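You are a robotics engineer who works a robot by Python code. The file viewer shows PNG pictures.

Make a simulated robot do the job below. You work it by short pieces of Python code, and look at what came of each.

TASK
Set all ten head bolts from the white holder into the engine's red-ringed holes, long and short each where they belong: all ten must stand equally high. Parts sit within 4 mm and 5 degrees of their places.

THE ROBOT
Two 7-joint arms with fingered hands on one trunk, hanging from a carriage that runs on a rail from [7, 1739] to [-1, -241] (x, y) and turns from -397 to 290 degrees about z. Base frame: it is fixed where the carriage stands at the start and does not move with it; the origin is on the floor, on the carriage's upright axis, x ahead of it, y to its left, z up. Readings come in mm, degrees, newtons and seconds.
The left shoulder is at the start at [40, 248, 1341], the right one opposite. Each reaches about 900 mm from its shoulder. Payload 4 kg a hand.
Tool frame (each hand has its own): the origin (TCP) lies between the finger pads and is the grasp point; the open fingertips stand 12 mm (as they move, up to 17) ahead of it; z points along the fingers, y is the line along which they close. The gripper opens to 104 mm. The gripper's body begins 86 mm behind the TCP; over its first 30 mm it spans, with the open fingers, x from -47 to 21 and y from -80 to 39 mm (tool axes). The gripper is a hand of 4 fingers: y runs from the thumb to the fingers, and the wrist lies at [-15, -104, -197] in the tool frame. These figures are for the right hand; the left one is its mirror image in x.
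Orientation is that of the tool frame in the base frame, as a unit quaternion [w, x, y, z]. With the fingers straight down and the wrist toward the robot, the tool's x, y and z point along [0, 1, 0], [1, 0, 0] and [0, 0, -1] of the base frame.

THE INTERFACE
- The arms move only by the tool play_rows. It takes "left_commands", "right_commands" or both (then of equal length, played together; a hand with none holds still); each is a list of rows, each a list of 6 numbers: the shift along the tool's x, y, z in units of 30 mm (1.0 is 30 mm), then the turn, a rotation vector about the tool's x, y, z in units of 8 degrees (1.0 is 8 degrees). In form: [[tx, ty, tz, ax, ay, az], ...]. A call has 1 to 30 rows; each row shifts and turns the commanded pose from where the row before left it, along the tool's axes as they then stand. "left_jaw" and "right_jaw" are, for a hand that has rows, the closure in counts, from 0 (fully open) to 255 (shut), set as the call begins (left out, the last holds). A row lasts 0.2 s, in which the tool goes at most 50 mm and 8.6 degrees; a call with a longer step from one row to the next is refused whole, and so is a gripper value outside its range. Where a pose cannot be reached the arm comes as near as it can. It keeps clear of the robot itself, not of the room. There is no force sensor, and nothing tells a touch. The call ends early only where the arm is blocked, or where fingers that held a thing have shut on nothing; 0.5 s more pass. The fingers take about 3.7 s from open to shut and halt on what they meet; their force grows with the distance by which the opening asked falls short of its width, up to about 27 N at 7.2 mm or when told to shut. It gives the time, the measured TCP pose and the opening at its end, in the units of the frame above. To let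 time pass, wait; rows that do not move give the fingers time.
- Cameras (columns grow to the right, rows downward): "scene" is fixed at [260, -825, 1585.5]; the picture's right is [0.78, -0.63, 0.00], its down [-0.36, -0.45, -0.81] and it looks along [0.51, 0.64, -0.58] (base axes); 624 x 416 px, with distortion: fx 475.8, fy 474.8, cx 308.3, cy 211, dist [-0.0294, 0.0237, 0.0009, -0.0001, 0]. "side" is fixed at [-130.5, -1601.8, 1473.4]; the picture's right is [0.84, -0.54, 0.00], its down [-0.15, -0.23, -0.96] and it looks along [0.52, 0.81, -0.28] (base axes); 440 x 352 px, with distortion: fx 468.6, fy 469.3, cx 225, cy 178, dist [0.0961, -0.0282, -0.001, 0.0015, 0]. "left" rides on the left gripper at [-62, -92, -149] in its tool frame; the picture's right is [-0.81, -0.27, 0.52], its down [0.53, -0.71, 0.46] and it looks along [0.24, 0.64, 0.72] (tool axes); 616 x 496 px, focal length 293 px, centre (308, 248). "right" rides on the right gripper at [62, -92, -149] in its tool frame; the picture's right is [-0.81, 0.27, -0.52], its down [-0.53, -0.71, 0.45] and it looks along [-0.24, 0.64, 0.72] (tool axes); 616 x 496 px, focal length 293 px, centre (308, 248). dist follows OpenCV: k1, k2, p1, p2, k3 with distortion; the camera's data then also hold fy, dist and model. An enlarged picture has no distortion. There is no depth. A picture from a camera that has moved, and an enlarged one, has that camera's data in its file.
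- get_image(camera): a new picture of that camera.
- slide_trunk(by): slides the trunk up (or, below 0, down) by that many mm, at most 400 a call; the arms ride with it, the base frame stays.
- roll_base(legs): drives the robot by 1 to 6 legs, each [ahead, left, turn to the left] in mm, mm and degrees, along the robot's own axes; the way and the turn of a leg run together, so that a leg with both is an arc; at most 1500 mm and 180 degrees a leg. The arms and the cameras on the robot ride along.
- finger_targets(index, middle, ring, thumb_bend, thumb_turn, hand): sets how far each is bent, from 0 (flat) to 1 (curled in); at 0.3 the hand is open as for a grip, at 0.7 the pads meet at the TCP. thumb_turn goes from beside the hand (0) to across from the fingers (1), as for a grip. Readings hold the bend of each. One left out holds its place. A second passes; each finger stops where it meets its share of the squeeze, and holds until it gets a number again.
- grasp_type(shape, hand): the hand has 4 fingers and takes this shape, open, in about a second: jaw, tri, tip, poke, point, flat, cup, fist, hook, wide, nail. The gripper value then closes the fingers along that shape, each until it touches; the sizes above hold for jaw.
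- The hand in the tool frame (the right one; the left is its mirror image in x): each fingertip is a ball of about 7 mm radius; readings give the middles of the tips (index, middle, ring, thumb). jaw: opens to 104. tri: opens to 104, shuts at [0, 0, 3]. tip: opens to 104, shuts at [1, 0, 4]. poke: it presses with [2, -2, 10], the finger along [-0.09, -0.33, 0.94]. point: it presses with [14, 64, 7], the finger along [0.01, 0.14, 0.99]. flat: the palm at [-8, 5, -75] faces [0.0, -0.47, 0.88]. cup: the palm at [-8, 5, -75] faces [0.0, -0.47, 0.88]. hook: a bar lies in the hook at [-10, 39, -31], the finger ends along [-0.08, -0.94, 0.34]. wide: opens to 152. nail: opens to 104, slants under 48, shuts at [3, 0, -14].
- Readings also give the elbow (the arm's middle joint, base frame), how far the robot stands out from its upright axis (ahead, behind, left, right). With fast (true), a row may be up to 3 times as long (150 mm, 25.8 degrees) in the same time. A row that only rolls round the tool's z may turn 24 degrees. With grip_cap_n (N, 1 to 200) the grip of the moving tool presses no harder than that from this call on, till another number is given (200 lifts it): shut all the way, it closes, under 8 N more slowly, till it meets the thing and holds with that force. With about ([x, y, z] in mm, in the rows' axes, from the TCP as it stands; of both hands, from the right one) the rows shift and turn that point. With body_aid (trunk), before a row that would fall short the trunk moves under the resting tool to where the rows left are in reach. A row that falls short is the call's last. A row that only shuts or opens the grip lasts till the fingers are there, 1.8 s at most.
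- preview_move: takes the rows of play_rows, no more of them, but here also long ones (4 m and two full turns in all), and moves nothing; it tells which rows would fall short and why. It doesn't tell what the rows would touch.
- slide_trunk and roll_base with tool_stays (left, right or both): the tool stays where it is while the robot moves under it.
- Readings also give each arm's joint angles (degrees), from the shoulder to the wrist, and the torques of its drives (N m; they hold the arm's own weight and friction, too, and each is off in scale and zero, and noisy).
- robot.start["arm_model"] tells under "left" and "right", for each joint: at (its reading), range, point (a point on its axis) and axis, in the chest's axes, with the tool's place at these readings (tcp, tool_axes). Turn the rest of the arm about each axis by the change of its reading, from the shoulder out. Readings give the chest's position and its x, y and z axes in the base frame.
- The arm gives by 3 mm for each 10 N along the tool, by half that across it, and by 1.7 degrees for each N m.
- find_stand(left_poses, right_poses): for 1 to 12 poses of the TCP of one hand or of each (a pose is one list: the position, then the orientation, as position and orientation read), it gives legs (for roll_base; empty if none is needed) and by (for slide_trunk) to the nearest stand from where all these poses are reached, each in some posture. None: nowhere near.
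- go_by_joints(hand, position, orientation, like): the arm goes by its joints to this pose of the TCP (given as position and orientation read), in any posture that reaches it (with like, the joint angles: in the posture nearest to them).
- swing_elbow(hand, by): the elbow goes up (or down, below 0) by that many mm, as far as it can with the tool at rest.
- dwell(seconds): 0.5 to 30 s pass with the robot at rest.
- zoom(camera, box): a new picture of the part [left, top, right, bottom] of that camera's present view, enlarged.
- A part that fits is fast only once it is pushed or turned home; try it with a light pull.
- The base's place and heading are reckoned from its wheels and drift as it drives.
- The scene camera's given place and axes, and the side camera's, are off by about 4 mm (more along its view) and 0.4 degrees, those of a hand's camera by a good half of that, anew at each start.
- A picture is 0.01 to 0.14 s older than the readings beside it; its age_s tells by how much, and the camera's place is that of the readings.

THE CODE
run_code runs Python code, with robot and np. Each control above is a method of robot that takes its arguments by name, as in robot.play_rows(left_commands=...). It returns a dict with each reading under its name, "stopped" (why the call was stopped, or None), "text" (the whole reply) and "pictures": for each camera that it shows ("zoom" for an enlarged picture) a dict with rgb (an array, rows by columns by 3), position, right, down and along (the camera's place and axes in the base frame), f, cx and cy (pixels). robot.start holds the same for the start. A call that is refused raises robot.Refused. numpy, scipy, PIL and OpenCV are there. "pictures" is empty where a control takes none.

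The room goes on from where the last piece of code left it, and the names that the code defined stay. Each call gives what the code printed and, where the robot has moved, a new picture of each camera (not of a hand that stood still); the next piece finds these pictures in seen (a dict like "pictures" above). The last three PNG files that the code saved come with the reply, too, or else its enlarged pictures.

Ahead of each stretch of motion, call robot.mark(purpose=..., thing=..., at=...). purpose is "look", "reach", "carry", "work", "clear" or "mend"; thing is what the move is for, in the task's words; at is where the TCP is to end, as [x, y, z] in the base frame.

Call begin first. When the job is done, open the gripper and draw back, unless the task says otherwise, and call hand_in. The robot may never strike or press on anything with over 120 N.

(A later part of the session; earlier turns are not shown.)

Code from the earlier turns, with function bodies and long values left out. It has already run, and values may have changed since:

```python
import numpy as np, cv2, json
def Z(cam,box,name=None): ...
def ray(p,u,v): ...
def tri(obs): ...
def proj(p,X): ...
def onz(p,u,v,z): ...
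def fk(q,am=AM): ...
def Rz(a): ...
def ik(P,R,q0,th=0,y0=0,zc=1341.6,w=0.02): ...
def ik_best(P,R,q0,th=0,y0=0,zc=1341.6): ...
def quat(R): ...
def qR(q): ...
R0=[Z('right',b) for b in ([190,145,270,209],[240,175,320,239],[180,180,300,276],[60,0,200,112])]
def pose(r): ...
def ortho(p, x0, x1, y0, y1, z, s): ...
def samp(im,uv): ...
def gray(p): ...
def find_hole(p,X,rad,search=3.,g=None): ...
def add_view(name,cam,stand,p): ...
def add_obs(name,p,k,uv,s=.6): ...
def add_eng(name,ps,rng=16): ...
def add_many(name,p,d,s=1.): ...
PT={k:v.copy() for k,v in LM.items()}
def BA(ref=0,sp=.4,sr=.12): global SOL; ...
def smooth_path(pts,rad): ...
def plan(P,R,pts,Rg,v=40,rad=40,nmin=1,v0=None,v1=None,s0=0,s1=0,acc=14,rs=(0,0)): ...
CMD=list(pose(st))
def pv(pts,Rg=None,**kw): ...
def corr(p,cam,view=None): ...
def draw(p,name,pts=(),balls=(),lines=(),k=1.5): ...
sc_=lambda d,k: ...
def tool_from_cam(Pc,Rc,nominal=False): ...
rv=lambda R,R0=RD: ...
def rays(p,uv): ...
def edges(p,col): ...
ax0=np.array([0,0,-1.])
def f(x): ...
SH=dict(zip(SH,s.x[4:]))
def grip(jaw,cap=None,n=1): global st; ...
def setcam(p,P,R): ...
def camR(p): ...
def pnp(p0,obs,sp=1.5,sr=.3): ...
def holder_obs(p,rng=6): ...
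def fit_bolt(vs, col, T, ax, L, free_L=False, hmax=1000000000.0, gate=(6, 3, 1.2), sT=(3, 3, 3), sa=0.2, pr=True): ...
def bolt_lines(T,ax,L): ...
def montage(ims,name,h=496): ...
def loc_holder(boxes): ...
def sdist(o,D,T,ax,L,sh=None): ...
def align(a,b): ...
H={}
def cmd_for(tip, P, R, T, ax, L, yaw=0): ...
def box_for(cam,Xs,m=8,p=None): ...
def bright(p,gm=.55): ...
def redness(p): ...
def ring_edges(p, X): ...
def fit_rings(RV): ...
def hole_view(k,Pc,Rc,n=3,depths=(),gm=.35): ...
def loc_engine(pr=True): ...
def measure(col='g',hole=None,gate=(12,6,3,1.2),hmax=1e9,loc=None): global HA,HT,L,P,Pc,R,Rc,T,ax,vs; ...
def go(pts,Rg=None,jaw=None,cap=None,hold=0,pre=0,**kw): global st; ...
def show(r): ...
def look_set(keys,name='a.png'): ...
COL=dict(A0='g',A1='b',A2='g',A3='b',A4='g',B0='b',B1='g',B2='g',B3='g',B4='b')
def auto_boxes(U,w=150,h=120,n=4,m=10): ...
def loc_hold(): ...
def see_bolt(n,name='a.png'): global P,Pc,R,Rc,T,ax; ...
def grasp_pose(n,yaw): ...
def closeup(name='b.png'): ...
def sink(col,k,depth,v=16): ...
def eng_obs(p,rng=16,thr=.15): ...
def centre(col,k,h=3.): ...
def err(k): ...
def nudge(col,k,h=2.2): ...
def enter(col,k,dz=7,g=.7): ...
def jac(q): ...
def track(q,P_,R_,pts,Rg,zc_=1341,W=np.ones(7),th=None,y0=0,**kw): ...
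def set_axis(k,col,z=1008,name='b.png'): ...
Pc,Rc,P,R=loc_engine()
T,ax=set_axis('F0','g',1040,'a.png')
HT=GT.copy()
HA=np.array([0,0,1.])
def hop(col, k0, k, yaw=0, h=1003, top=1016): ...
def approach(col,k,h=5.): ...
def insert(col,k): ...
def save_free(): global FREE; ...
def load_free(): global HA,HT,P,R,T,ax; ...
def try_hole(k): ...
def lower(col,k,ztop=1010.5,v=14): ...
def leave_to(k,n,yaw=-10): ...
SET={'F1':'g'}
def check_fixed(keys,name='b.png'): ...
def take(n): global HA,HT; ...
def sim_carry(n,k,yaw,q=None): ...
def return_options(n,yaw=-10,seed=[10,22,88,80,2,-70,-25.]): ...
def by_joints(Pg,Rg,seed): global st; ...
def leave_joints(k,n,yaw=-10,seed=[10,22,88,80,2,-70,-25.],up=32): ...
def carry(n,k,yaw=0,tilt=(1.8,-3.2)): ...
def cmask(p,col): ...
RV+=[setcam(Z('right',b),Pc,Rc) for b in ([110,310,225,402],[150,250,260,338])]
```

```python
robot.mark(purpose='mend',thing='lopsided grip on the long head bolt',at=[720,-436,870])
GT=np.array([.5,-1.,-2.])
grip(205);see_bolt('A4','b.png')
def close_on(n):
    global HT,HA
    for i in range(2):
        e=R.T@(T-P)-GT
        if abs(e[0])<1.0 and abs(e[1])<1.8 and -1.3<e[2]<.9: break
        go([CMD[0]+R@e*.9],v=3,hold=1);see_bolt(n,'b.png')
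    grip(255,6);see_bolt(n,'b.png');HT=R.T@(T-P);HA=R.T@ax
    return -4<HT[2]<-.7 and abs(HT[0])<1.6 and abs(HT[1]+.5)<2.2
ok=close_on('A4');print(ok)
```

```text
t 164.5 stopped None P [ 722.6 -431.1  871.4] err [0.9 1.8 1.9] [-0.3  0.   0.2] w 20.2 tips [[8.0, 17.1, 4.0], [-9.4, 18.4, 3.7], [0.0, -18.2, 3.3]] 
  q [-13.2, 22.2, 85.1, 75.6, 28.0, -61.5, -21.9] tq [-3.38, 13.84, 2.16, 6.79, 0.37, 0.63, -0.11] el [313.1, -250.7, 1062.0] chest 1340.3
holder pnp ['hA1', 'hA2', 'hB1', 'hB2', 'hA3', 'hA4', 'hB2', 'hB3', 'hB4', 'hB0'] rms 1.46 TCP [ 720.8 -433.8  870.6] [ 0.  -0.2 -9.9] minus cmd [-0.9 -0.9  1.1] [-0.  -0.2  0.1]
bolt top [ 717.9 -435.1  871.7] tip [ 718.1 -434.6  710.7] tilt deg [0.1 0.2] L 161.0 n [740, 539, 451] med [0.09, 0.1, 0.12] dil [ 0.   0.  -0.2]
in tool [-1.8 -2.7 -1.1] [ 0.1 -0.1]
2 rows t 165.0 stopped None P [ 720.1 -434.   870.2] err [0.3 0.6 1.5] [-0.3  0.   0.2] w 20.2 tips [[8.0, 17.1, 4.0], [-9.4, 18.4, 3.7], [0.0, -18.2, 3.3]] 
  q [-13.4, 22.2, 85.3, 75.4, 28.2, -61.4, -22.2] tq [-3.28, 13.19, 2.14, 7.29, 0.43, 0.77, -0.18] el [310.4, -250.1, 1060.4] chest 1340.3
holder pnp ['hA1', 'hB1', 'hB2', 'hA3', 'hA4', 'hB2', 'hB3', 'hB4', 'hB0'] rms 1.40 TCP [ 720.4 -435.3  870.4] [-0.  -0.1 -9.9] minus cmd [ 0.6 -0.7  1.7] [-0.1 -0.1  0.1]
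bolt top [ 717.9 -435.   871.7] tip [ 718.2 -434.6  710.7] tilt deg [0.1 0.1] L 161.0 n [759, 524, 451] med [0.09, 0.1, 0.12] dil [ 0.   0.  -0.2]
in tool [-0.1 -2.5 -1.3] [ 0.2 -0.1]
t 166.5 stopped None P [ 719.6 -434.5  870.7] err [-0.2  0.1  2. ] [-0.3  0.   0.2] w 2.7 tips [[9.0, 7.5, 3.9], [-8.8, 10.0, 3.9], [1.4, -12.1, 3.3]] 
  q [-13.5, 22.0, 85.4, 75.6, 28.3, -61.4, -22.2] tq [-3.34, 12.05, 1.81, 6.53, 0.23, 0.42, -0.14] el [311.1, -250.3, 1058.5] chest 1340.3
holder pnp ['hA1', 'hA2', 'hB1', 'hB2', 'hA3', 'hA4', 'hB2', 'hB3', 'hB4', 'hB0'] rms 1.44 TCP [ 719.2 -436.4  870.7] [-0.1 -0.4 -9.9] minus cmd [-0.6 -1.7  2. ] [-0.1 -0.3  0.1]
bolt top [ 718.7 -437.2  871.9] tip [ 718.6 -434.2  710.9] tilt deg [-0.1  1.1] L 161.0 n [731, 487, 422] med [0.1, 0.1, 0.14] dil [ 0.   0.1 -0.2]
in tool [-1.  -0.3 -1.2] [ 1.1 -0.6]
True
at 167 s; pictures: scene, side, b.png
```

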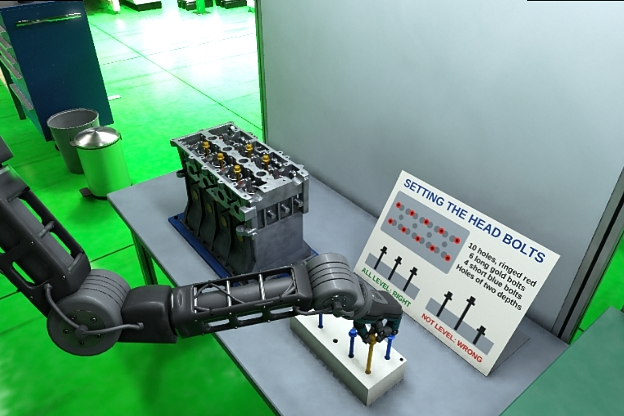

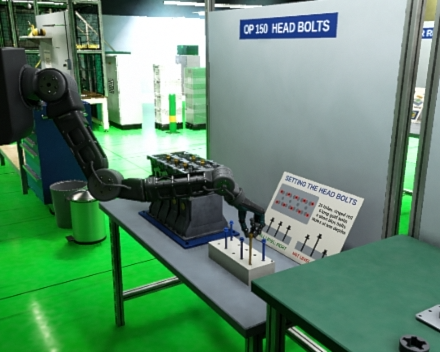

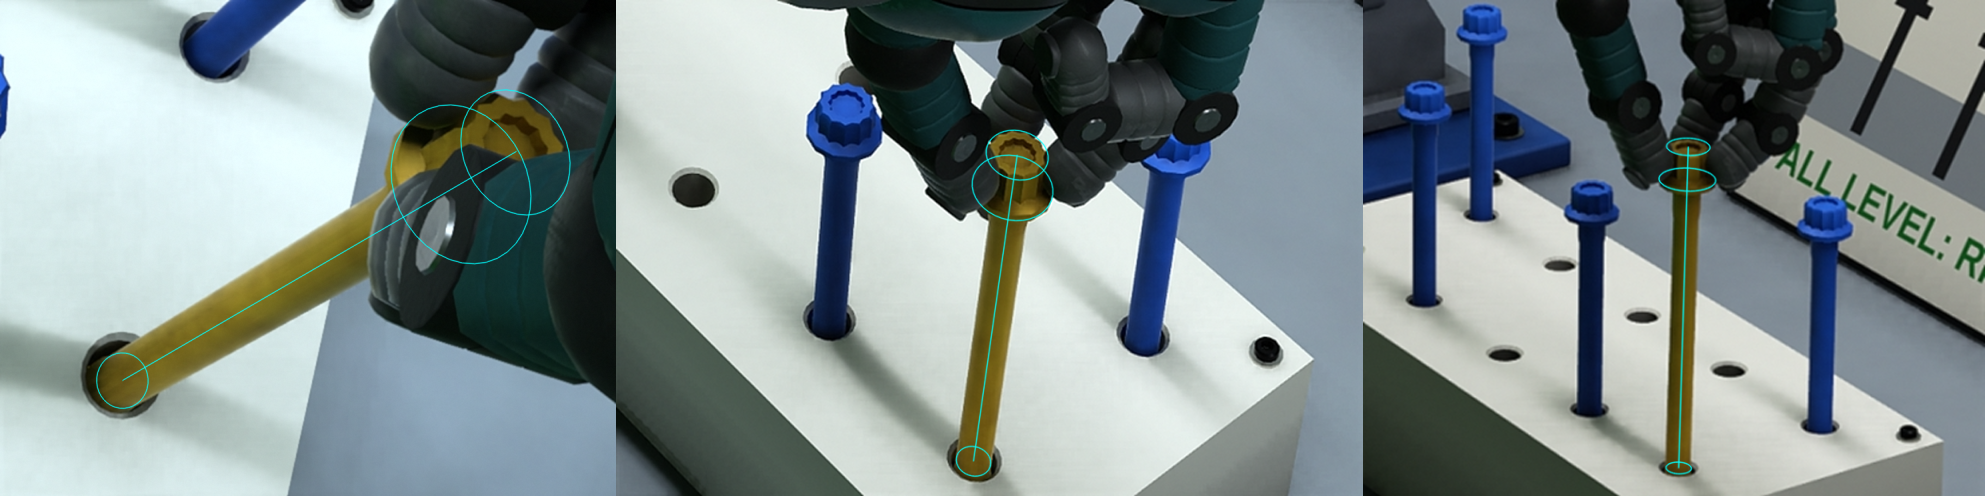

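```python
if carry('A4','F3',0,(3,-4.2)): try_hole('F3')
```

```text
28 rows t 172.3 stopped None P [ 821.   217.1 1160.7] err [-1.3  0.5 -1. ] [-0.   0.2  0.1] w 1.4 tips [[7.6, 6.2, 3.9], [-8.8, 10.0, 3.9], [-1.1, -10.3, 3.5]] 
  q [51.1, 37.6, -14.9, 74.0, 6.1, -94.7, 44.7] tq [22.3, 6.02, 4.46, 5.81, -0.78, 0.78, -0.1] el [511.5, -38.7, 1200.2] chest 1340.3
engine pnp 26 20 rms 0.38 TCP [ 822.1  214.6 1161.9] [-3.  -4.1  0. ] minus cmd [-0.2 -2.   0.1] [0.  0.1 0. ]
bolt top [ 822.5  212.4 1161.7] tip [ 823.   214.3 1000.7] tilt deg [0.2 0.7] L 161.0 n [874, 628, 529] med [0.08, 0.29, 0.24] dil [ 0.1 -0.2 -0.5]
in tool [-2.2  0.4  0.3] [ 3.6 -4. ] ball depth [3.8, 2.5, 4.0]
tip-hole [ 0.6  0.2 36.6] axis at ring [0.7 0.6]
6 rows t 173.8 stopped None P [ 822.   217.  1130.5] err [-0.1 -1.2  0.4] [-0.1 -0.  -0.1] w 1.4 tips [[7.6, 6.2, 3.9], [-8.8, 10.0, 3.9], [-1.1, -10.3, 3.5]] 
  q [48.3, 37.2, -15.1, 73.3, 5.4, -92.1, 46.0] tq [22.31, 6.9, 4.4, 5.93, -0.73, 0.73, -0.11] el [508.5, -44.2, 1185.1] chest 1340.3
engine pnp 23 18 rms 0.28 TCP [ 823.4  214.9 1130.9] [-3.6 -4.2  0. ] minus cmd [ 1.3 -3.3  0.8] [ 0.  -0.2  0. ]
bolt top [ 823.6  212.7 1130.8] tip [824.3 212.5 969.8] tilt deg [ 0.3 -0.1] L 161.0 n [875, 639, 497] med [0.12, 0.31, 0.25] dil [ 0.2 -0.  -0.4]
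in tool [-2.1  0.2  0.2] [ 3.5 -3.9] ball depth [3.8, 2.6, 4.0]
tip-hole [ 1.9 -1.6  5.7] axis at ring [ 2.  -1.6]
4 rows t 174.7 stopped None P [ 819.7  218.5 1128.2] err [-0.3 -1.1  1.3] [-0.1 -0.  -0.1] w 1.4 tips [[7.6, 6.2, 3.9], [-8.8, 10.0, 3.9], [-1.1, -10.3, 3.5]] 
  q [48.0, 37.1, -15.1, 73.5, 5.3, -92.1, 46.2] tq [22.58, 6.14, 4.17, 5.75, -0.79, 0.66, -0.14] el [503.5, -45.6, 1186.7] chest 1340.3
engine pnp 23 18 rms 0.28 TCP [ 821.6  216.  1128.3] [-3.6 -4.2  0. ] minus cmd [ 1.5 -3.6  1.4] [ 0.  -0.2  0. ]
bolt top [ 821.7  213.9 1128.4] tip [822.4 214.2 967.4] tilt deg [0.3 0.1] L 161.0 n [881, 634, 482] med [0.11, 0.32, 0.33] dil [ 0.2 -0.  -0.4]
in tool [-2.1  0.2  0. ] [ 3.7 -3.9] ball depth [4.1, 2.8, 4.3]
tip-hole [0.  0.2 3.3] axis at ring [0.  0.2]
4 rows t 175.8 stopped None P [ 819.6  219.1 1116.7] err [-0.4 -0.3  0.1] [ 0.  -0.1 -0. ] w 1.4 tips [[7.6, 6.2, 3.9], [-8.8, 10.0, 3.9], [-1.1, -10.3, 3.5]] 
  q [46.9, 36.9, -15.1, 73.5, 5.0, -91.2, 46.9] tq [22.08, 6.32, 4.49, 5.62, -0.77, 0.72, -0.12] el [503.7, -46.5, 1184.1] chest 1340.3
engine pnp 23 18 rms 0.29 TCP [ 820.4  217.1 1118.2] [-3.6 -4.2  0. ] minus cmd [ 0.5 -2.4  1.6] [ 0.1 -0.2  0. ]
bolt top [ 820.3  215.1 1118.9] tip [821.5 215.4 957.9] tilt deg [0.4 0.1] L 161.0 n [799, 625, 465] med [0.1, 0.25, 0.3] dil [ 0.2  0.1 -0.4]
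in tool [-2.  -0.1 -0.6] [ 3.7 -3.8] ball depth [4.7, 3.4, 4.8]
tip-hole [-0.9  1.3 -6.2] axis at ring [-0.9  1.3]
== depth 6.2
6 rows t 177.4 stopped None P [ 822.   218.3 1033.8] err [-0.1 -0.1  1.4] [ 0.3 -0.1  0. ] w 1.8 tips [[7.6, 6.2, 3.9], [-7.3, 10.2, 4.7], [0.1, -10.7, 3.4]] 
  q [41.1, 35.8, -16.3, 68.9, 4.6, -82.2, 51.3] tq [21.4, 6.89, 4.35, 6.23, -0.83, 0.72, -0.07] el [490.8, -55.5, 1156.3] chest 1340.7
engine pnp 16 14 rms 0.23 TCP [ 823.4  216.5 1033.7] [-3.5 -3.7  0.1] minus cmd [ 1.4 -1.9  1.3] [ 0.3 -0.1  0. ]
bolt top [ 823.4  215.7 1034.1] tip [821.3 213.4 873.1] tilt deg [-0.7 -0.8] L 161.0 n [717, 473, 324] med [0.24, 0.14, 0.18] dil [0.1 0.1 0. ]
in tool [-0.8 -0.  -0.3] [ 2.6 -4.4] ball depth [4.1, 3.9, 4.6]
tip-hole [ -1.1  -0.7 -91. ] axis at ring [0.1 0.6]
== depth 91.0 of 90.5 asked
===== F3 deep {'F0': 'shallow', 'F1': 'deep', 'N0': 'shallow', 'N1': 'deep', 'N2': 'deep', 'F2': 'deep', 'N3': 'deep', 'F3': 'deep'}
at 177 s; pictures: scene, right, side, a.png
```

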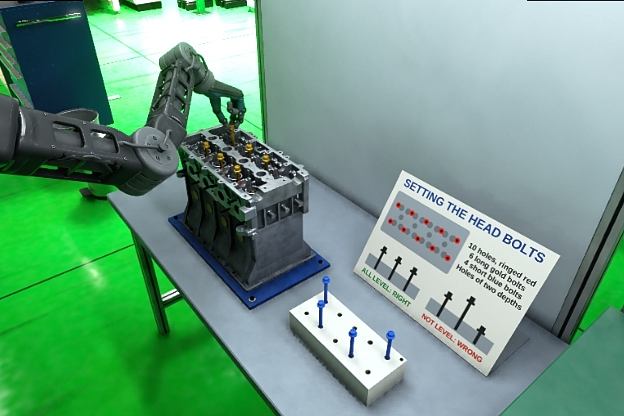

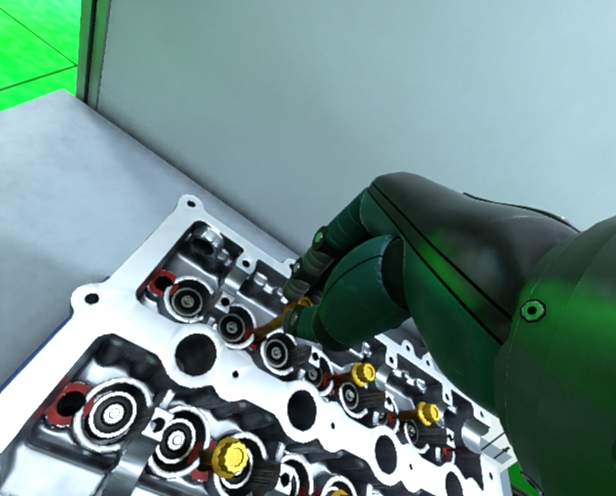

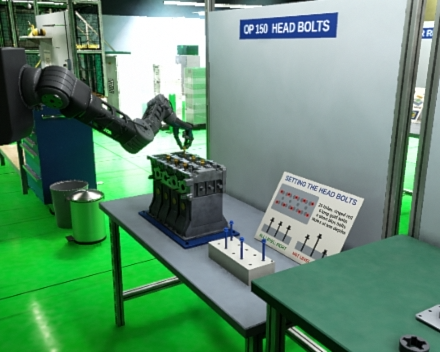

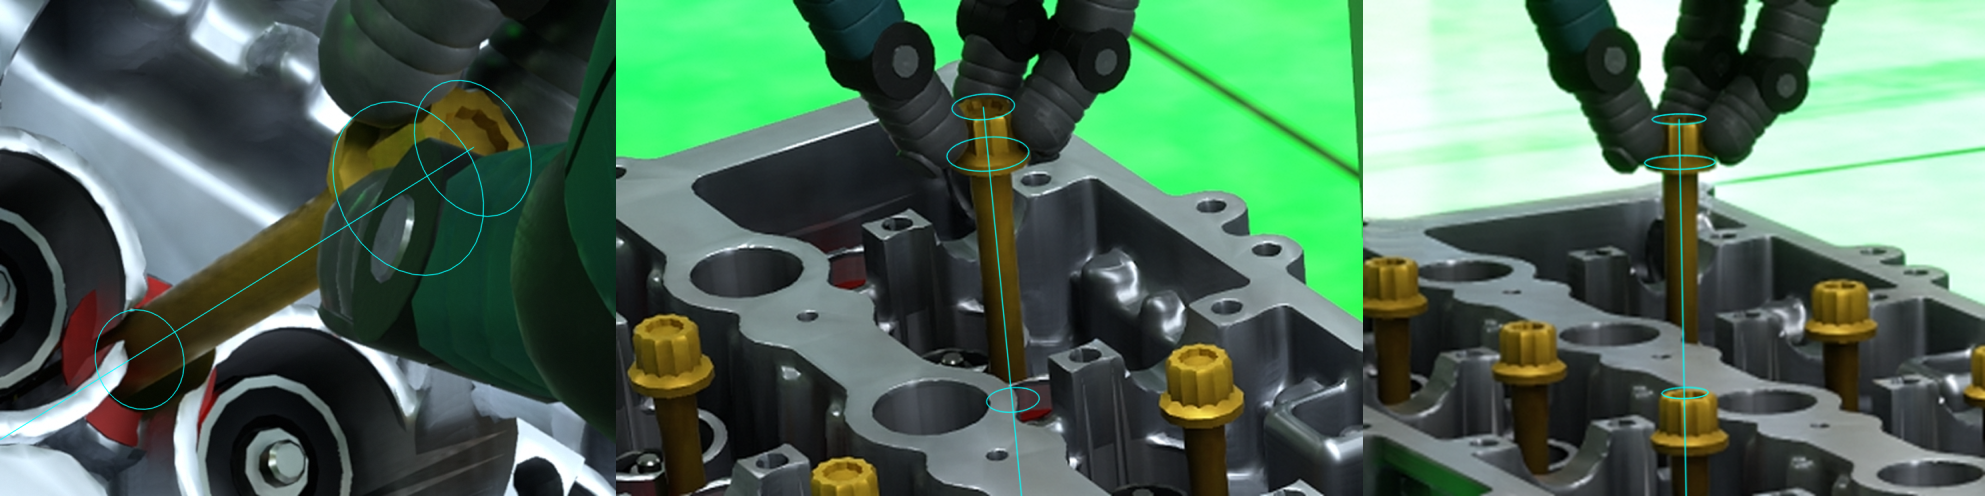

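```python
lower('g','F3',1010.5);SET['F3']='g'
for n,seed in (('A1',[10,10,80,90,0,-65,-20.]),('A3',[8,18,90,80,8,-65,-28.])):
    print(n);return_options(n,-10,seed)
```

```text
3 rows t 178.3 stopped None P [ 822.6  218.  1010. ] err [1.3 0.9 1.2] [ 0.3 -0.1  0. ] w 1.8 tips [[7.6, 6.2, 3.9], [-7.3, 10.2, 4.7], [0.1, -10.7, 3.4]] 
  q [39.6, 35.2, -16.3, 67.3, 3.9, -79.6, 52.4] tq [21.58, 7.17, 4.19, 6.13, -0.83, 0.7, -0.11] el [485.2, -59.8, 1151.1] chest 1340.7
A1
1070 866 [  8.   7.  83.  93.   5. -66. -22.] [ 310. -110. 1027.] min z over engine 911.0 x 722.0 843.0
1070 980 [ 11.  11.  82. 106.   3. -84. -19.] [ 339. -114. 1036.] min z over engine 1010.0 x 722.0 834.0
1070 1040 [ 13.  16.  80. 110.   2. -93. -19.] [ 365. -122. 1047.] min z over engine 1065.0 x 722.0 833.0
1100 866 [  8.   7.  83.  93.   5. -66. -22.] [ 310. -110. 1027.] min z over engine 914.0 x 722.0 843.0
1100 980 [ 11.  11.  82. 106.   3. -84. -19.] [ 339. -114. 1036.] min z over engine 1012.0 x 722.0 834.0
1100 1040 [ 13.  16.  80. 110.   2. -93. -19.] [ 365. -122. 1047.] min z over engine 1068.0 x 722.0 831.0
A3
1070 866 [  5.  17.  93.  82.  13. -67. -32.] [ 340. -161. 1041.] min z over engine 930.0 x 720.0 862.0
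1070 980 [  6.  21.  92.  95.  10. -83. -28.] [ 362. -170. 1051.] min z over engine 1019.0 x 720.0 854.0
1070 1040 [  7.  26.  91.  99.   9. -92. -26.] [ 382. -181. 1064.] min z over engine 1063.0 x 720.0 851.0
1100 866 [  5.  17.  93.  82.  13. -67. -32.] [ 340. -161. 1041.] min z over engine 936.0 x 720.0 863.0
1100 980 [  6.  21.  92.  95.  10. -83. -28.] [ 362. -170. 1051.] min z over engine 1025.0 x 720.0 853.0
1100 1040 [  7.  26.  91.  99.   9. -92. -26.] [ 382. -181. 1064.] min z over engine 1066.0 x 720.0 850.0
at 178 s; pictures: scene, right, side
```

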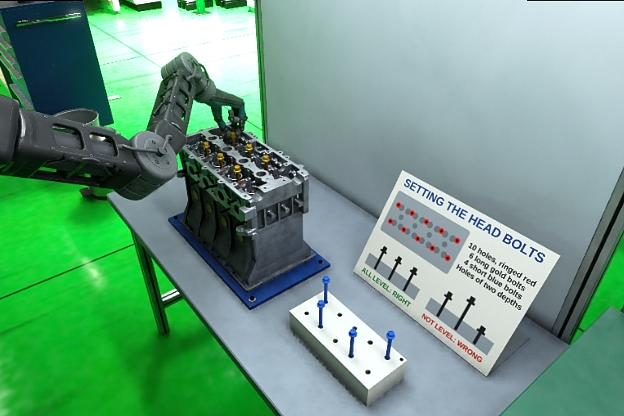

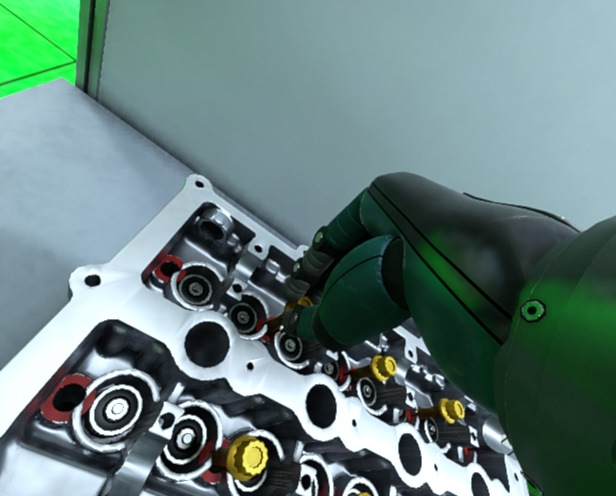

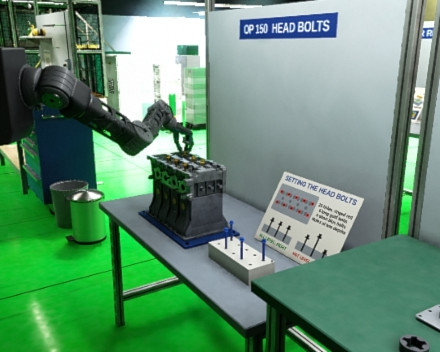

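```python
def leave_joints(k,n,yaw=-10,seed=None,z1=1030):
    robot.mark(purpose='clear',thing='head bolt set in its hole',at=[round(CMD[0][0]),round(CMD[0][1]),1070])
    go([np.r_[CMD[0][:2],1070]],jaw=192,pre=1,v=30)
    Pg,Rg=grasp_pose(n,yaw);Pg=Pg+[0,1.5,0]
    robot.mark(purpose='reach',thing=('long' if COL[n]=='g' else 'short')+' head bolt in the white holder',at=[float(x) for x in Pg.round()])
    by_joints(np.r_[Pg[0]+3,Pg[1]+15,z1],Rg,seed)
    go([Pg+[0,0,80],Pg+[0,0,22]],v=42,hold=1)
    check_fixed([k]);see_bolt(n)
leave_joints('F3','A1',-10,[10,10,80,90,0,-65,-20.])
for k in ('N4','F4'): sim_carry('A1',k,-5)
```

```text
5 rows t 180.6 stopped None P [ 820.5  217.  1070.6] err [-0.8 -0.1  0.6] [ 0.4 -0.1 -0.1] w 25.5 tips [[8.9, 19.7, 3.9], [-9.1, 19.5, 4.4], [0.0, -21.1, 3.2]] 
  q [42.9, 36.6, -15.1, 71.9, 5.1, -86.6, 49.2] tq [21.83, 7.23, 4.33, 5.59, -0.6, 0.52, -0.18] el [494.5, -56.4, 1168.8] chest 1340.7
[ 13.5  14.2  78.7 110.2  -0.  -91.1 -17.6] [[821.0, 217.0, 1071.0], [821.0, 188.0, 1098.0], [829.0, 117.0, 1107.0], [828.0, 10.0, 1094.0], [798.0, -124.0, 1064.0], [725.0, -268.0, 1029.0]]
t 183.9 stopped None P [ 725.5 -268.7 1030.7] err [ 0.8 -0.4  0.7] [ 0.2 -0.3  0. ] w 25.5 tips [[8.9, 19.7, 3.9], [-9.1, 19.5, 4.4], [0.0, -21.1, 3.2]] 
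  q [13.2, 14.4, 78.7, 110.3, 0.6, -91.2, -17.4] tq [6.15, 10.96, -2.1, 6.39, 0.22, 0.66, -0.12] el [358.7, -115.3, 1044.3] chest 1340.1
8 rows t 185.9 stopped None P [ 722.3 -283.2  858.6] err [0.6 0.1 0.3] [ 0.1 -0.2  0. ] w 25.5 tips [[8.9, 19.7, 3.9], [-9.1, 19.5, 4.4], [0.0, -21.1, 3.2]] 
  q [8.3, 6.4, 83.0, 92.6, 5.6, -65.1, -21.6] tq [4.91, 10.43, -1.4, 7.53, 0.29, 0.7, -0.13] el [307.1, -109.3, 1025.9] chest 1340.2
bolt top [ 823.2  213.5 1007.8] tip [824.1 213.9 846.8] tilt deg [0.3 0.1] L 161.0 n [278, 206] med [0.17, 0.25] dil [0.2 0. ]
F3 == top z 1007.8 [ 0.8 -0.5]
holder pnp ['hA0', 'hA1', 'hA2', 'hB0', 'hB1', 'hB2', 'hA2', 'hA4', 'hB2'] rms 1.12 TCP [ 721.9 -283.7  859.1] [ 0.2 -0.3 -9.8] minus cmd [ 0.2 -0.4  0.7] [ 0.1 -0.3  0.2]
bolt top [ 720.3 -284.8  839.6] tip [ 720.5 -284.9  710.6] tilt deg [ 0.1 -0.1] L 129.0 n [660, 440, 254] med [0.09, 0.1, 0.08] dil [ 0.1  0.  -0.1]
in tool [-1.4 -1.5 19.4] [-0.2 -0.2]
N4 -5 [ 40.   4.  12.  70. -31. -84.  43.] 4 [ 382.   62. 1113.]
F4 -5 [ 54.  11.  14.  45. -30. -72.  44.] 6 [ 439.   73. 1178.]
at 186 s; pictures: scene, right, side, b.png, a.png
```

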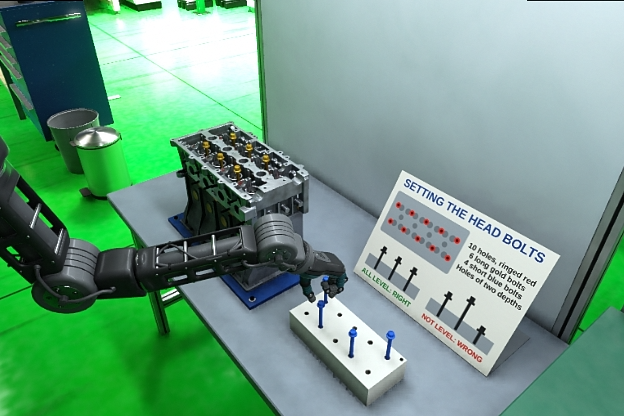

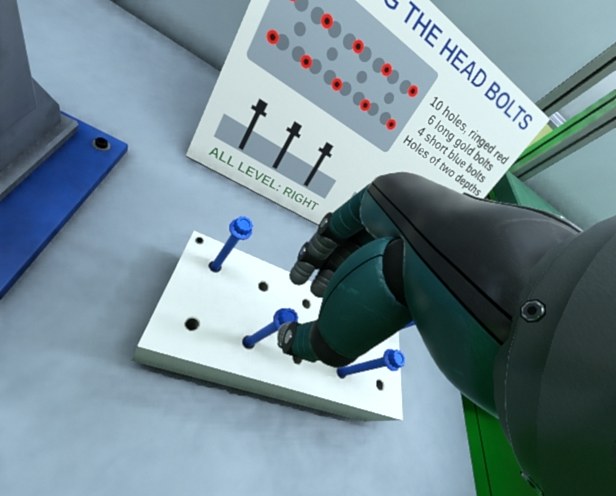

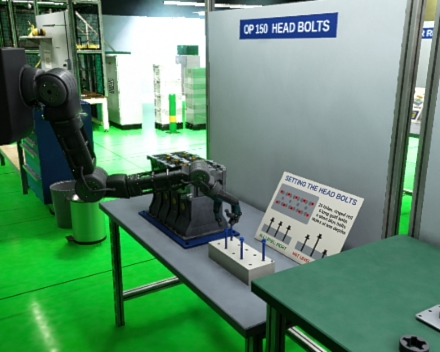

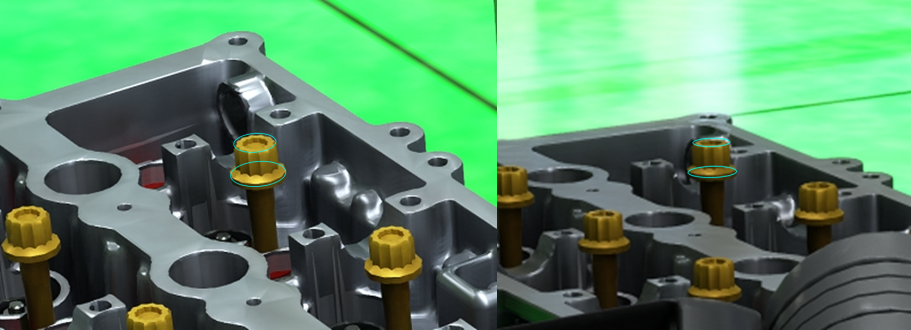

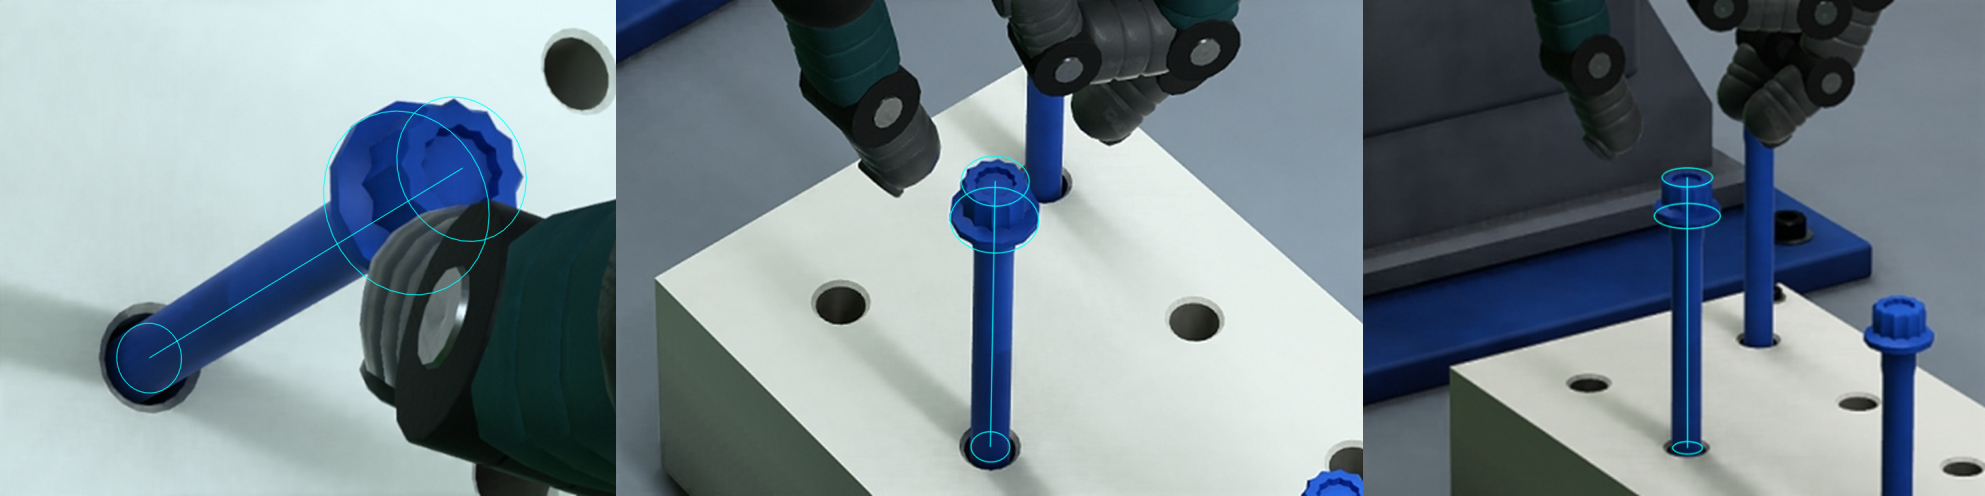

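```python
def sdist(o,D,T,ax,L,sh=None,k_=None):
    sh=sh or SH;k_=k_ or (KB if L<145 else 1.)
    oh=(o-T)@ax;op=(o-T)-oh*ax;dh=D@ax;dp=D-np.outer(dh,ax)
    k=dp/dh[:,None];q0=op-k*oh;h0=-(q0*k).sum(1)/(k*k).sum(1)
    parts=((np.clip(h0,14*k_,L-2),sh['rs']),(np.clip(h0,L-39*k_,L-1.3*k_),sh['rs']+.35),(np.clip(h0,12*k_,20*k_),sh['rs']+.4),(np.clip(h0,sh['t0']*k_,11*k_),sh['rh']),(np.clip(h0,sh['f0']*k_,sh['f1']*k_),sh['rf']))
    out=[]
    for h,r_ in parts:
        q_=q0+k*h[:,None];n=np.linalg.norm(q_,axis=1)
        out.append((n-r_)/np.sqrt(1+((q_*k).sum(1)/n)**2))
    out=np.array(out);j=out.argmin(0)
    return out.min(0),np.array([p[0] for p in parts])[j,np.arange(len(j))]
ends=[PT['A3']+[0,0,5],PT['A3']-[0,0,30]]
v_=[corr(Z('scene',box_for('scene',ends)),'scene'),corr(Z('side',box_for('side',ends,6)),'side'),corr(R0[1],'right','R0')]
for KB in (1.,.9,.8,.7):
    t,a,l=fit_bolt(v_,'b',PT['A3'],ax0,129,hmax=16,sa=.005,gate=(3,2,1.2))
KB=.8
t,a,l=fit_bolt(v_,'b',PT['A3'],ax0,129,hmax=30,sa=.005,gate=(3,2,1.2))
g_=corr(Z('side',box_for('side',[np.r_[H['N3'][:2],1013],np.r_[H['N3'][:2],978]],5)),'side')
montage([draw(p,None,lines=bolt_lines(t,a,l)[:2]) for p in v_[:2]]+[g_['rgb']],'c.png')
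see_bolt('A1')
```

```text
bolt top [ 719.7 -384.8  839.9] tip [ 719.8 -384.8  710.9] tilt deg [ 0. -0.] L 129.0 n [342, 198, 150] med [0.28, 0.29, 0.41] dil [-0.1 -0.  -0.1]
bolt top [ 719.5 -384.9  839.9] tip [ 719.5 -384.9  710.9] tilt deg [-0. -0.] L 129.0 n [341, 211, 148] med [0.17, 0.22, 0.18] dil [-0.  -0.  -0.1]
bolt top [ 719.5 -384.9  839.3] tip [ 719.4 -384.9  710.3] tilt deg [-0.  0.] L 129.0 n [336, 216, 147] med [0.09, 0.13, 0.17] dil [ 0.1  0.1 -0. ]
bolt top [ 719.5 -384.9  838.4] tip [ 719.5 -384.8  709.4] tilt deg [0. 0.] L 129.0 n [332, 223, 146] med [0.12, 0.2, 0.17] dil [0.2 0.2 0.1]
bolt top [ 719.5 -384.9  839.3] tip [ 719.5 -385.   710.3] tilt deg [ 0. -0.] L 129.0 n [445, 336, 190] med [0.08, 0.12, 0.15] dil [ 0.1  0.1 -0. ]
holder pnp ['hA0', 'hA1', 'hA2', 'hB0', 'hB1', 'hB2', 'hA2', 'hA4', 'hB2'] rms 1.16 TCP [ 721.9 -283.7  859.1] [ 0.1 -0.3 -9.8] minus cmd [ 0.2 -0.3  0.7] [ 0.1 -0.3  0.2]
bolt top [ 720.3 -284.8  839.1] tip [ 720.5 -284.8  710.1] tilt deg [ 0.1 -0. ] L 129.0 n [673, 447, 254] med [0.07, 0.06, 0.09] dil [ 0.1  0.  -0.1]
in tool [-1.4 -1.4 19.9] [-0.2 -0.2]
at 186 s; pictures: c.png, a.png
```

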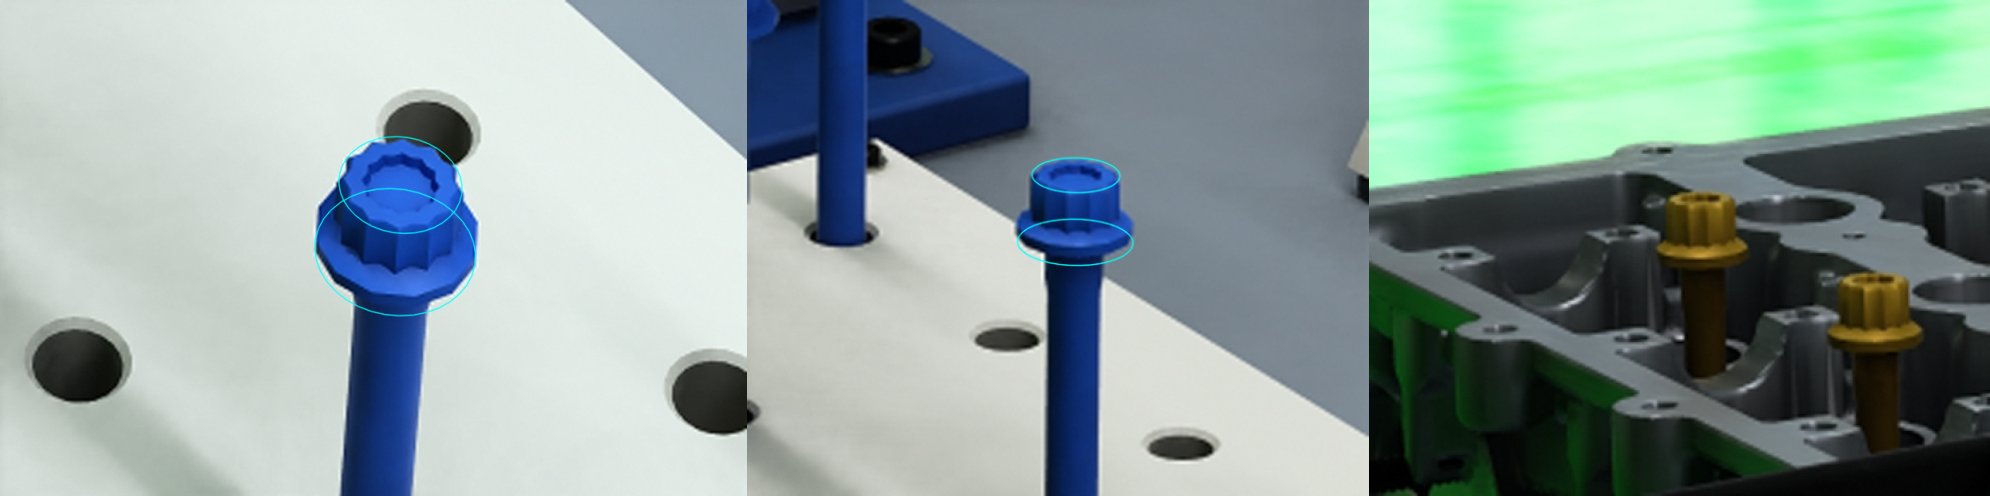

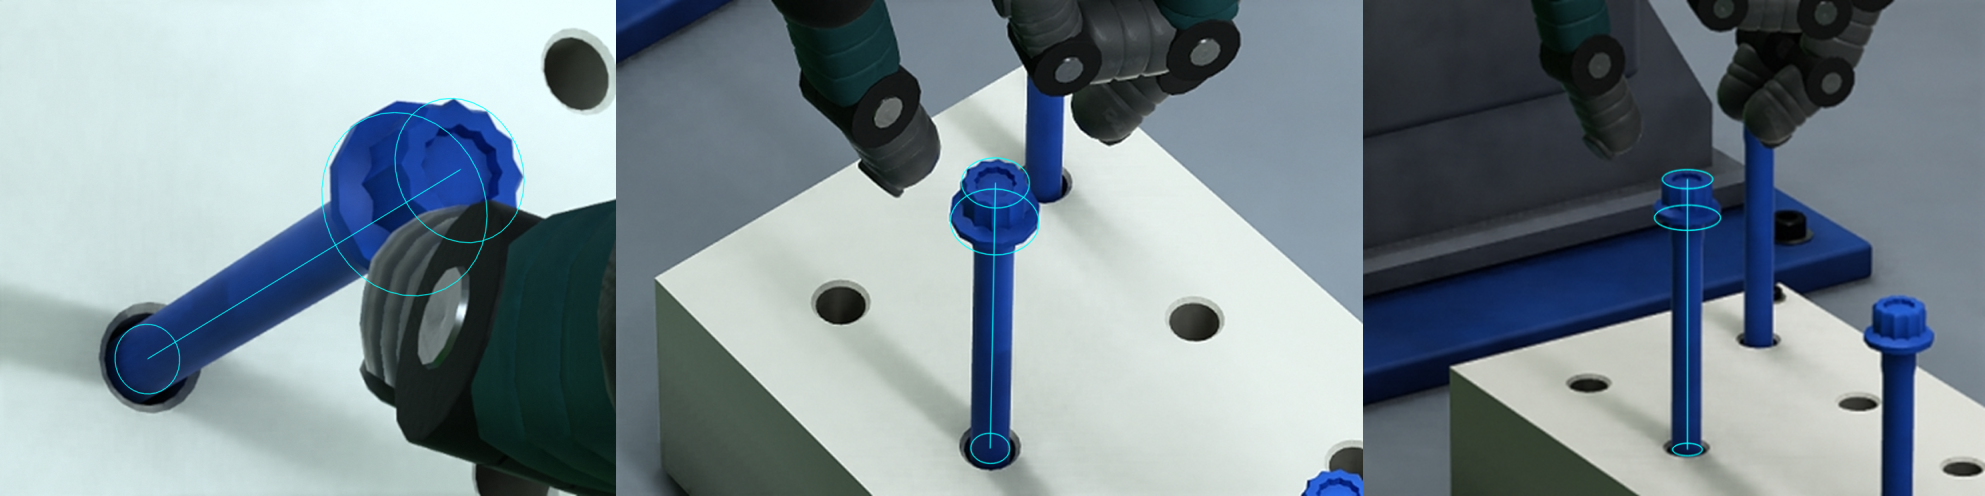

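```python
LB=128.6;GT=np.array([.5,-1.,-1.1])
def close_on(n):
    global HT,HA
    for i in range(2):
        e=R.T@(T-P)-GT
        if -1.1<e[0]<1.3 and abs(e[1])<2 and -1.3<e[2]<1.0: break
        go([CMD[0]+R@e*.9],v=3,hold=1);see_bolt(n,'b.png')
    grip(255,6);see_bolt(n,'b.png');HT=R.T@(T-P);HA=R.T@ax
    return -3.5<HT[2]<.2 and abs(HT[0])<1.6 and abs(HT[1]+.5)<2.2
def take(n):
    d=T-(P+R@GT);go([CMD[0]+d+[0,0,-d[2]*.5],CMD[0]+d],v=12,rad=8,hold=1)
    see_bolt(n,'b.png');return close_on(n)
print(take('A1'))
```

```text
4 rows t 186.7 stopped None P [ 721.  -285.7  836.1] err [-0.  -0.6 -1.2] [ 0.2 -0.1  0. ] w 25.5 tips [[8.9, 19.7, 3.9], [-9.1, 19.5, 4.4], [0.0, -21.1, 3.2]] 
  q [7.7, 6.4, 83.4, 89.2, 6.6, -61.7, -22.4] tq [3.8, 10.06, -1.23, 7.59, 0.4, 0.83, -0.17] el [308.5, -110.9, 1023.6] chest 1340.2
holder pnp ['hA1', 'hB1', 'hB0', 'hA4'] rms 1.33 TCP [ 721.2 -287.2  837.7] [ 0.2 -0.3 -9.8] minus cmd [ 0.2 -2.1  0.4] [ 0.2 -0.3  0.2]
bolt top [ 720.3 -284.7  839. ] tip [ 720.5 -284.9  710.4] tilt deg [ 0.1 -0.1] L 128.6 n [865, 446, 254] med [0.08, 0.07, 0.08] dil [ 0.1  0.  -0.1]
in tool [ 2.3 -1.3 -1.3] [-0.3 -0.2]
2 rows t 187.3 stopped None P [ 720.7 -283.6  837.2] err [-0.3 -0.1 -0.3] [ 0.1 -0.2  0. ] w 25.5 tips [[8.9, 19.7, 3.9], [-9.1, 19.5, 4.4], [0.0, -21.1, 3.2]] 
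  q [7.8, 6.3, 83.3, 89.4, 6.5, -61.7, -22.2] tq [4.61, 9.81, -1.41, 7.46, 0.27, 0.77, -0.12] el [305.4, -113.2, 1026.8] chest 1340.2
holder pnp ['hA0', 'hA1', 'hB0', 'hB1', 'hA4'] rms 1.15 TCP [ 721.  -286.   836.6] [ 0.1 -0.4 -9.8] minus cmd [-0.  -2.5 -1. ] [ 0.1 -0.4  0.2]
bolt top [ 720.3 -284.8  838.9] tip [ 720.5 -284.9  710.3] tilt deg [ 0.1 -0.1] L 128.6 n [871, 445, 255] med [0.08, 0.08, 0.07] dil [ 0.1  0.  -0.1]
in tool [ 1.1 -1.  -2.3] [-0.2 -0.2]
t 188.8 stopped None P [ 722.3 -284.9  838. ] err [ 1.3 -1.4  0.5] [ 0.1 -0.2  0. ] w 7.5 tips [[8.9, 9.5, 4.2], [-9.0, 11.9, 4.2], [0.1, -10.9, 3.5]] 
  q [7.8, 6.3, 83.3, 89.5, 6.5, -61.8, -22.2] tq [3.84, 9.34, -1.12, 6.55, 0.21, 0.5, -0.19] el [308.6, -111.5, 1024.7] chest 1340.2
holder pnp ['hA1', 'hA3', 'hB1', 'hA0', 'hA3', 'hA4'] rms 1.40 TCP [ 722.1 -286.2  837.3] [ 0.1 -0.3 -9.8] minus cmd [ 1.1 -2.6 -0.2] [ 0.1 -0.3  0.2]
bolt top [ 723.3 -286.4  838.7] tip [ 720.  -284.4  710.1] tilt deg [-1.5  0.9] L 128.6 n [667, 400, 214] med [0.07, 0.13, 0.21] dil [ 0.2  0.1 -0.1]
in tool [-0.1  1.2 -1.3] [ 0.5 -1.9]
True
at 189 s; pictures: scene, right, side, b.png
```

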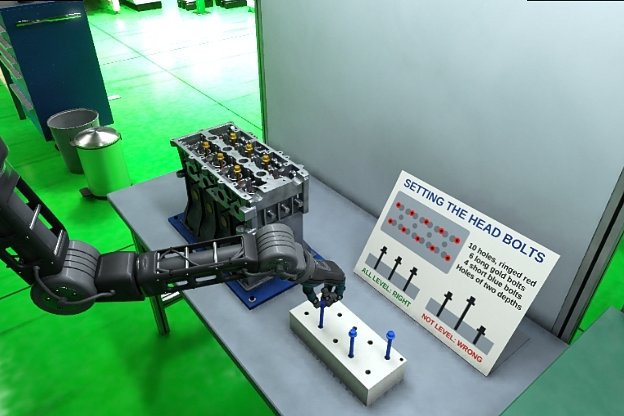

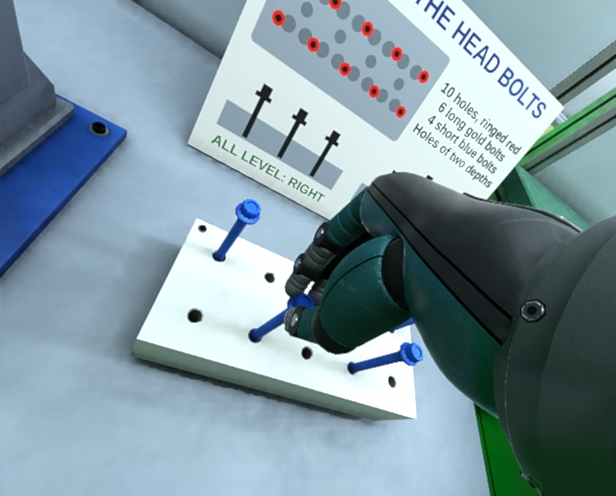

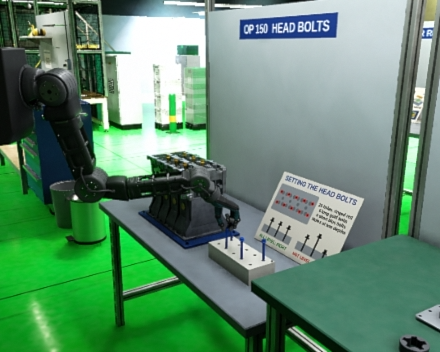

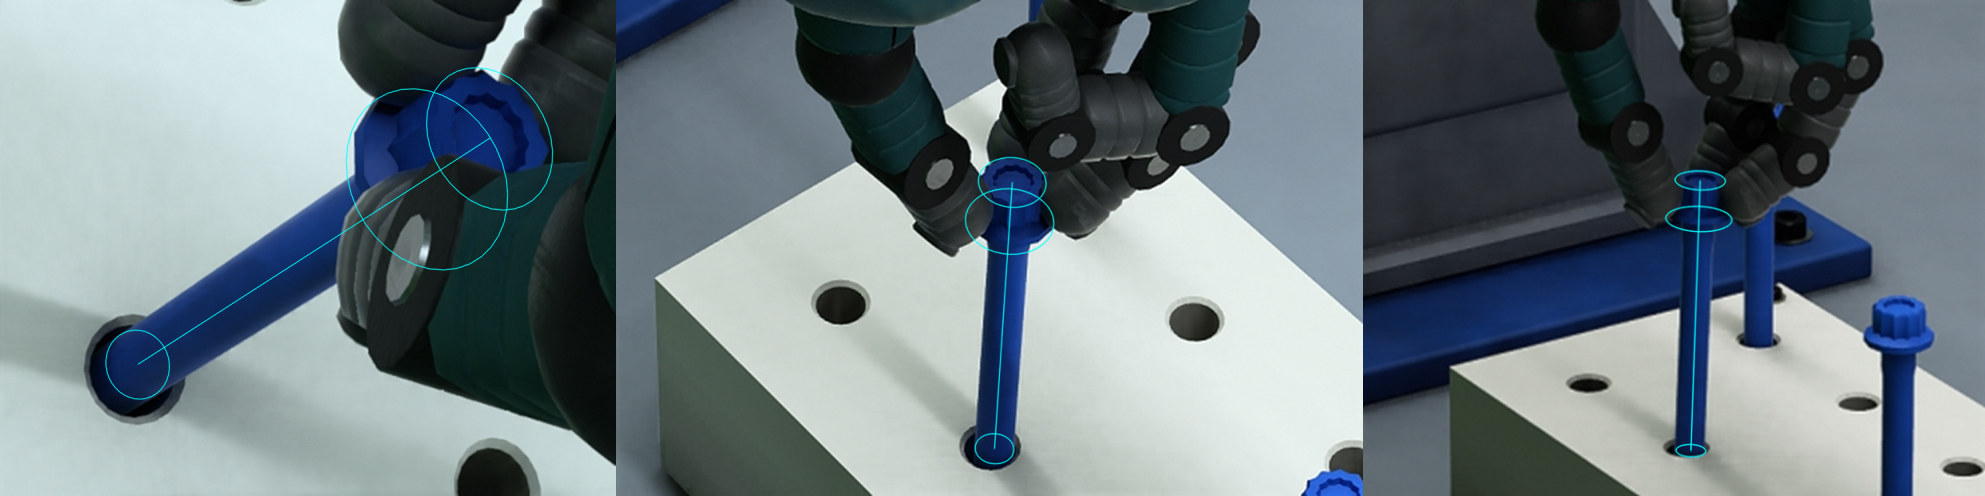

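```python
print(carry('A1','N4',-3,(2.5,-3.8)))
```

```text
27 rows t 194.5 stopped None P [ 741.   297.6 1129.2] err [1.6 1.5 0. ] [ 0.  -0.  -0.2] w 6.3 tips [[8.9, 9.5, 4.2], [-8.1, 11.2, 4.3], [0.8, -9.8, 2.3]] 
  q [47.6, 7.5, 4.8, 76.5, -29.9, -95.8, 37.6] tq [24.0, 1.88, -0.17, 6.93, -0.56, 0.83, -0.14] el [411.2, 71.7, 1146.7] chest 1340.5
engine pnp 37 27 rms 0.25 TCP [ 741.7  293.8 1130.4] [-2.5 -3.8 -3.1] minus cmd [ 2.4 -2.3  1.2] [ 0.  -0.1 -0.1]
bolt top [ 743.   293.4 1130.2] tip [ 750.3  291.8 1001.8] tilt deg [ 3.2 -0.7] L 128.6 n [796, 612, 467] med [0.16, 0.17, 0.27] dil [ 0.4 -0.3 -0.8]
in tool [-0.3  1.3  0.3] [ 1.9 -0.6] ball depth [4.1, 3.6, 2.2]
tip-hole [ 9.3 -2.6 37.7] axis at ring [11.4 -3.1]
True
at 195 s; pictures: scene, right, side, a.png
```

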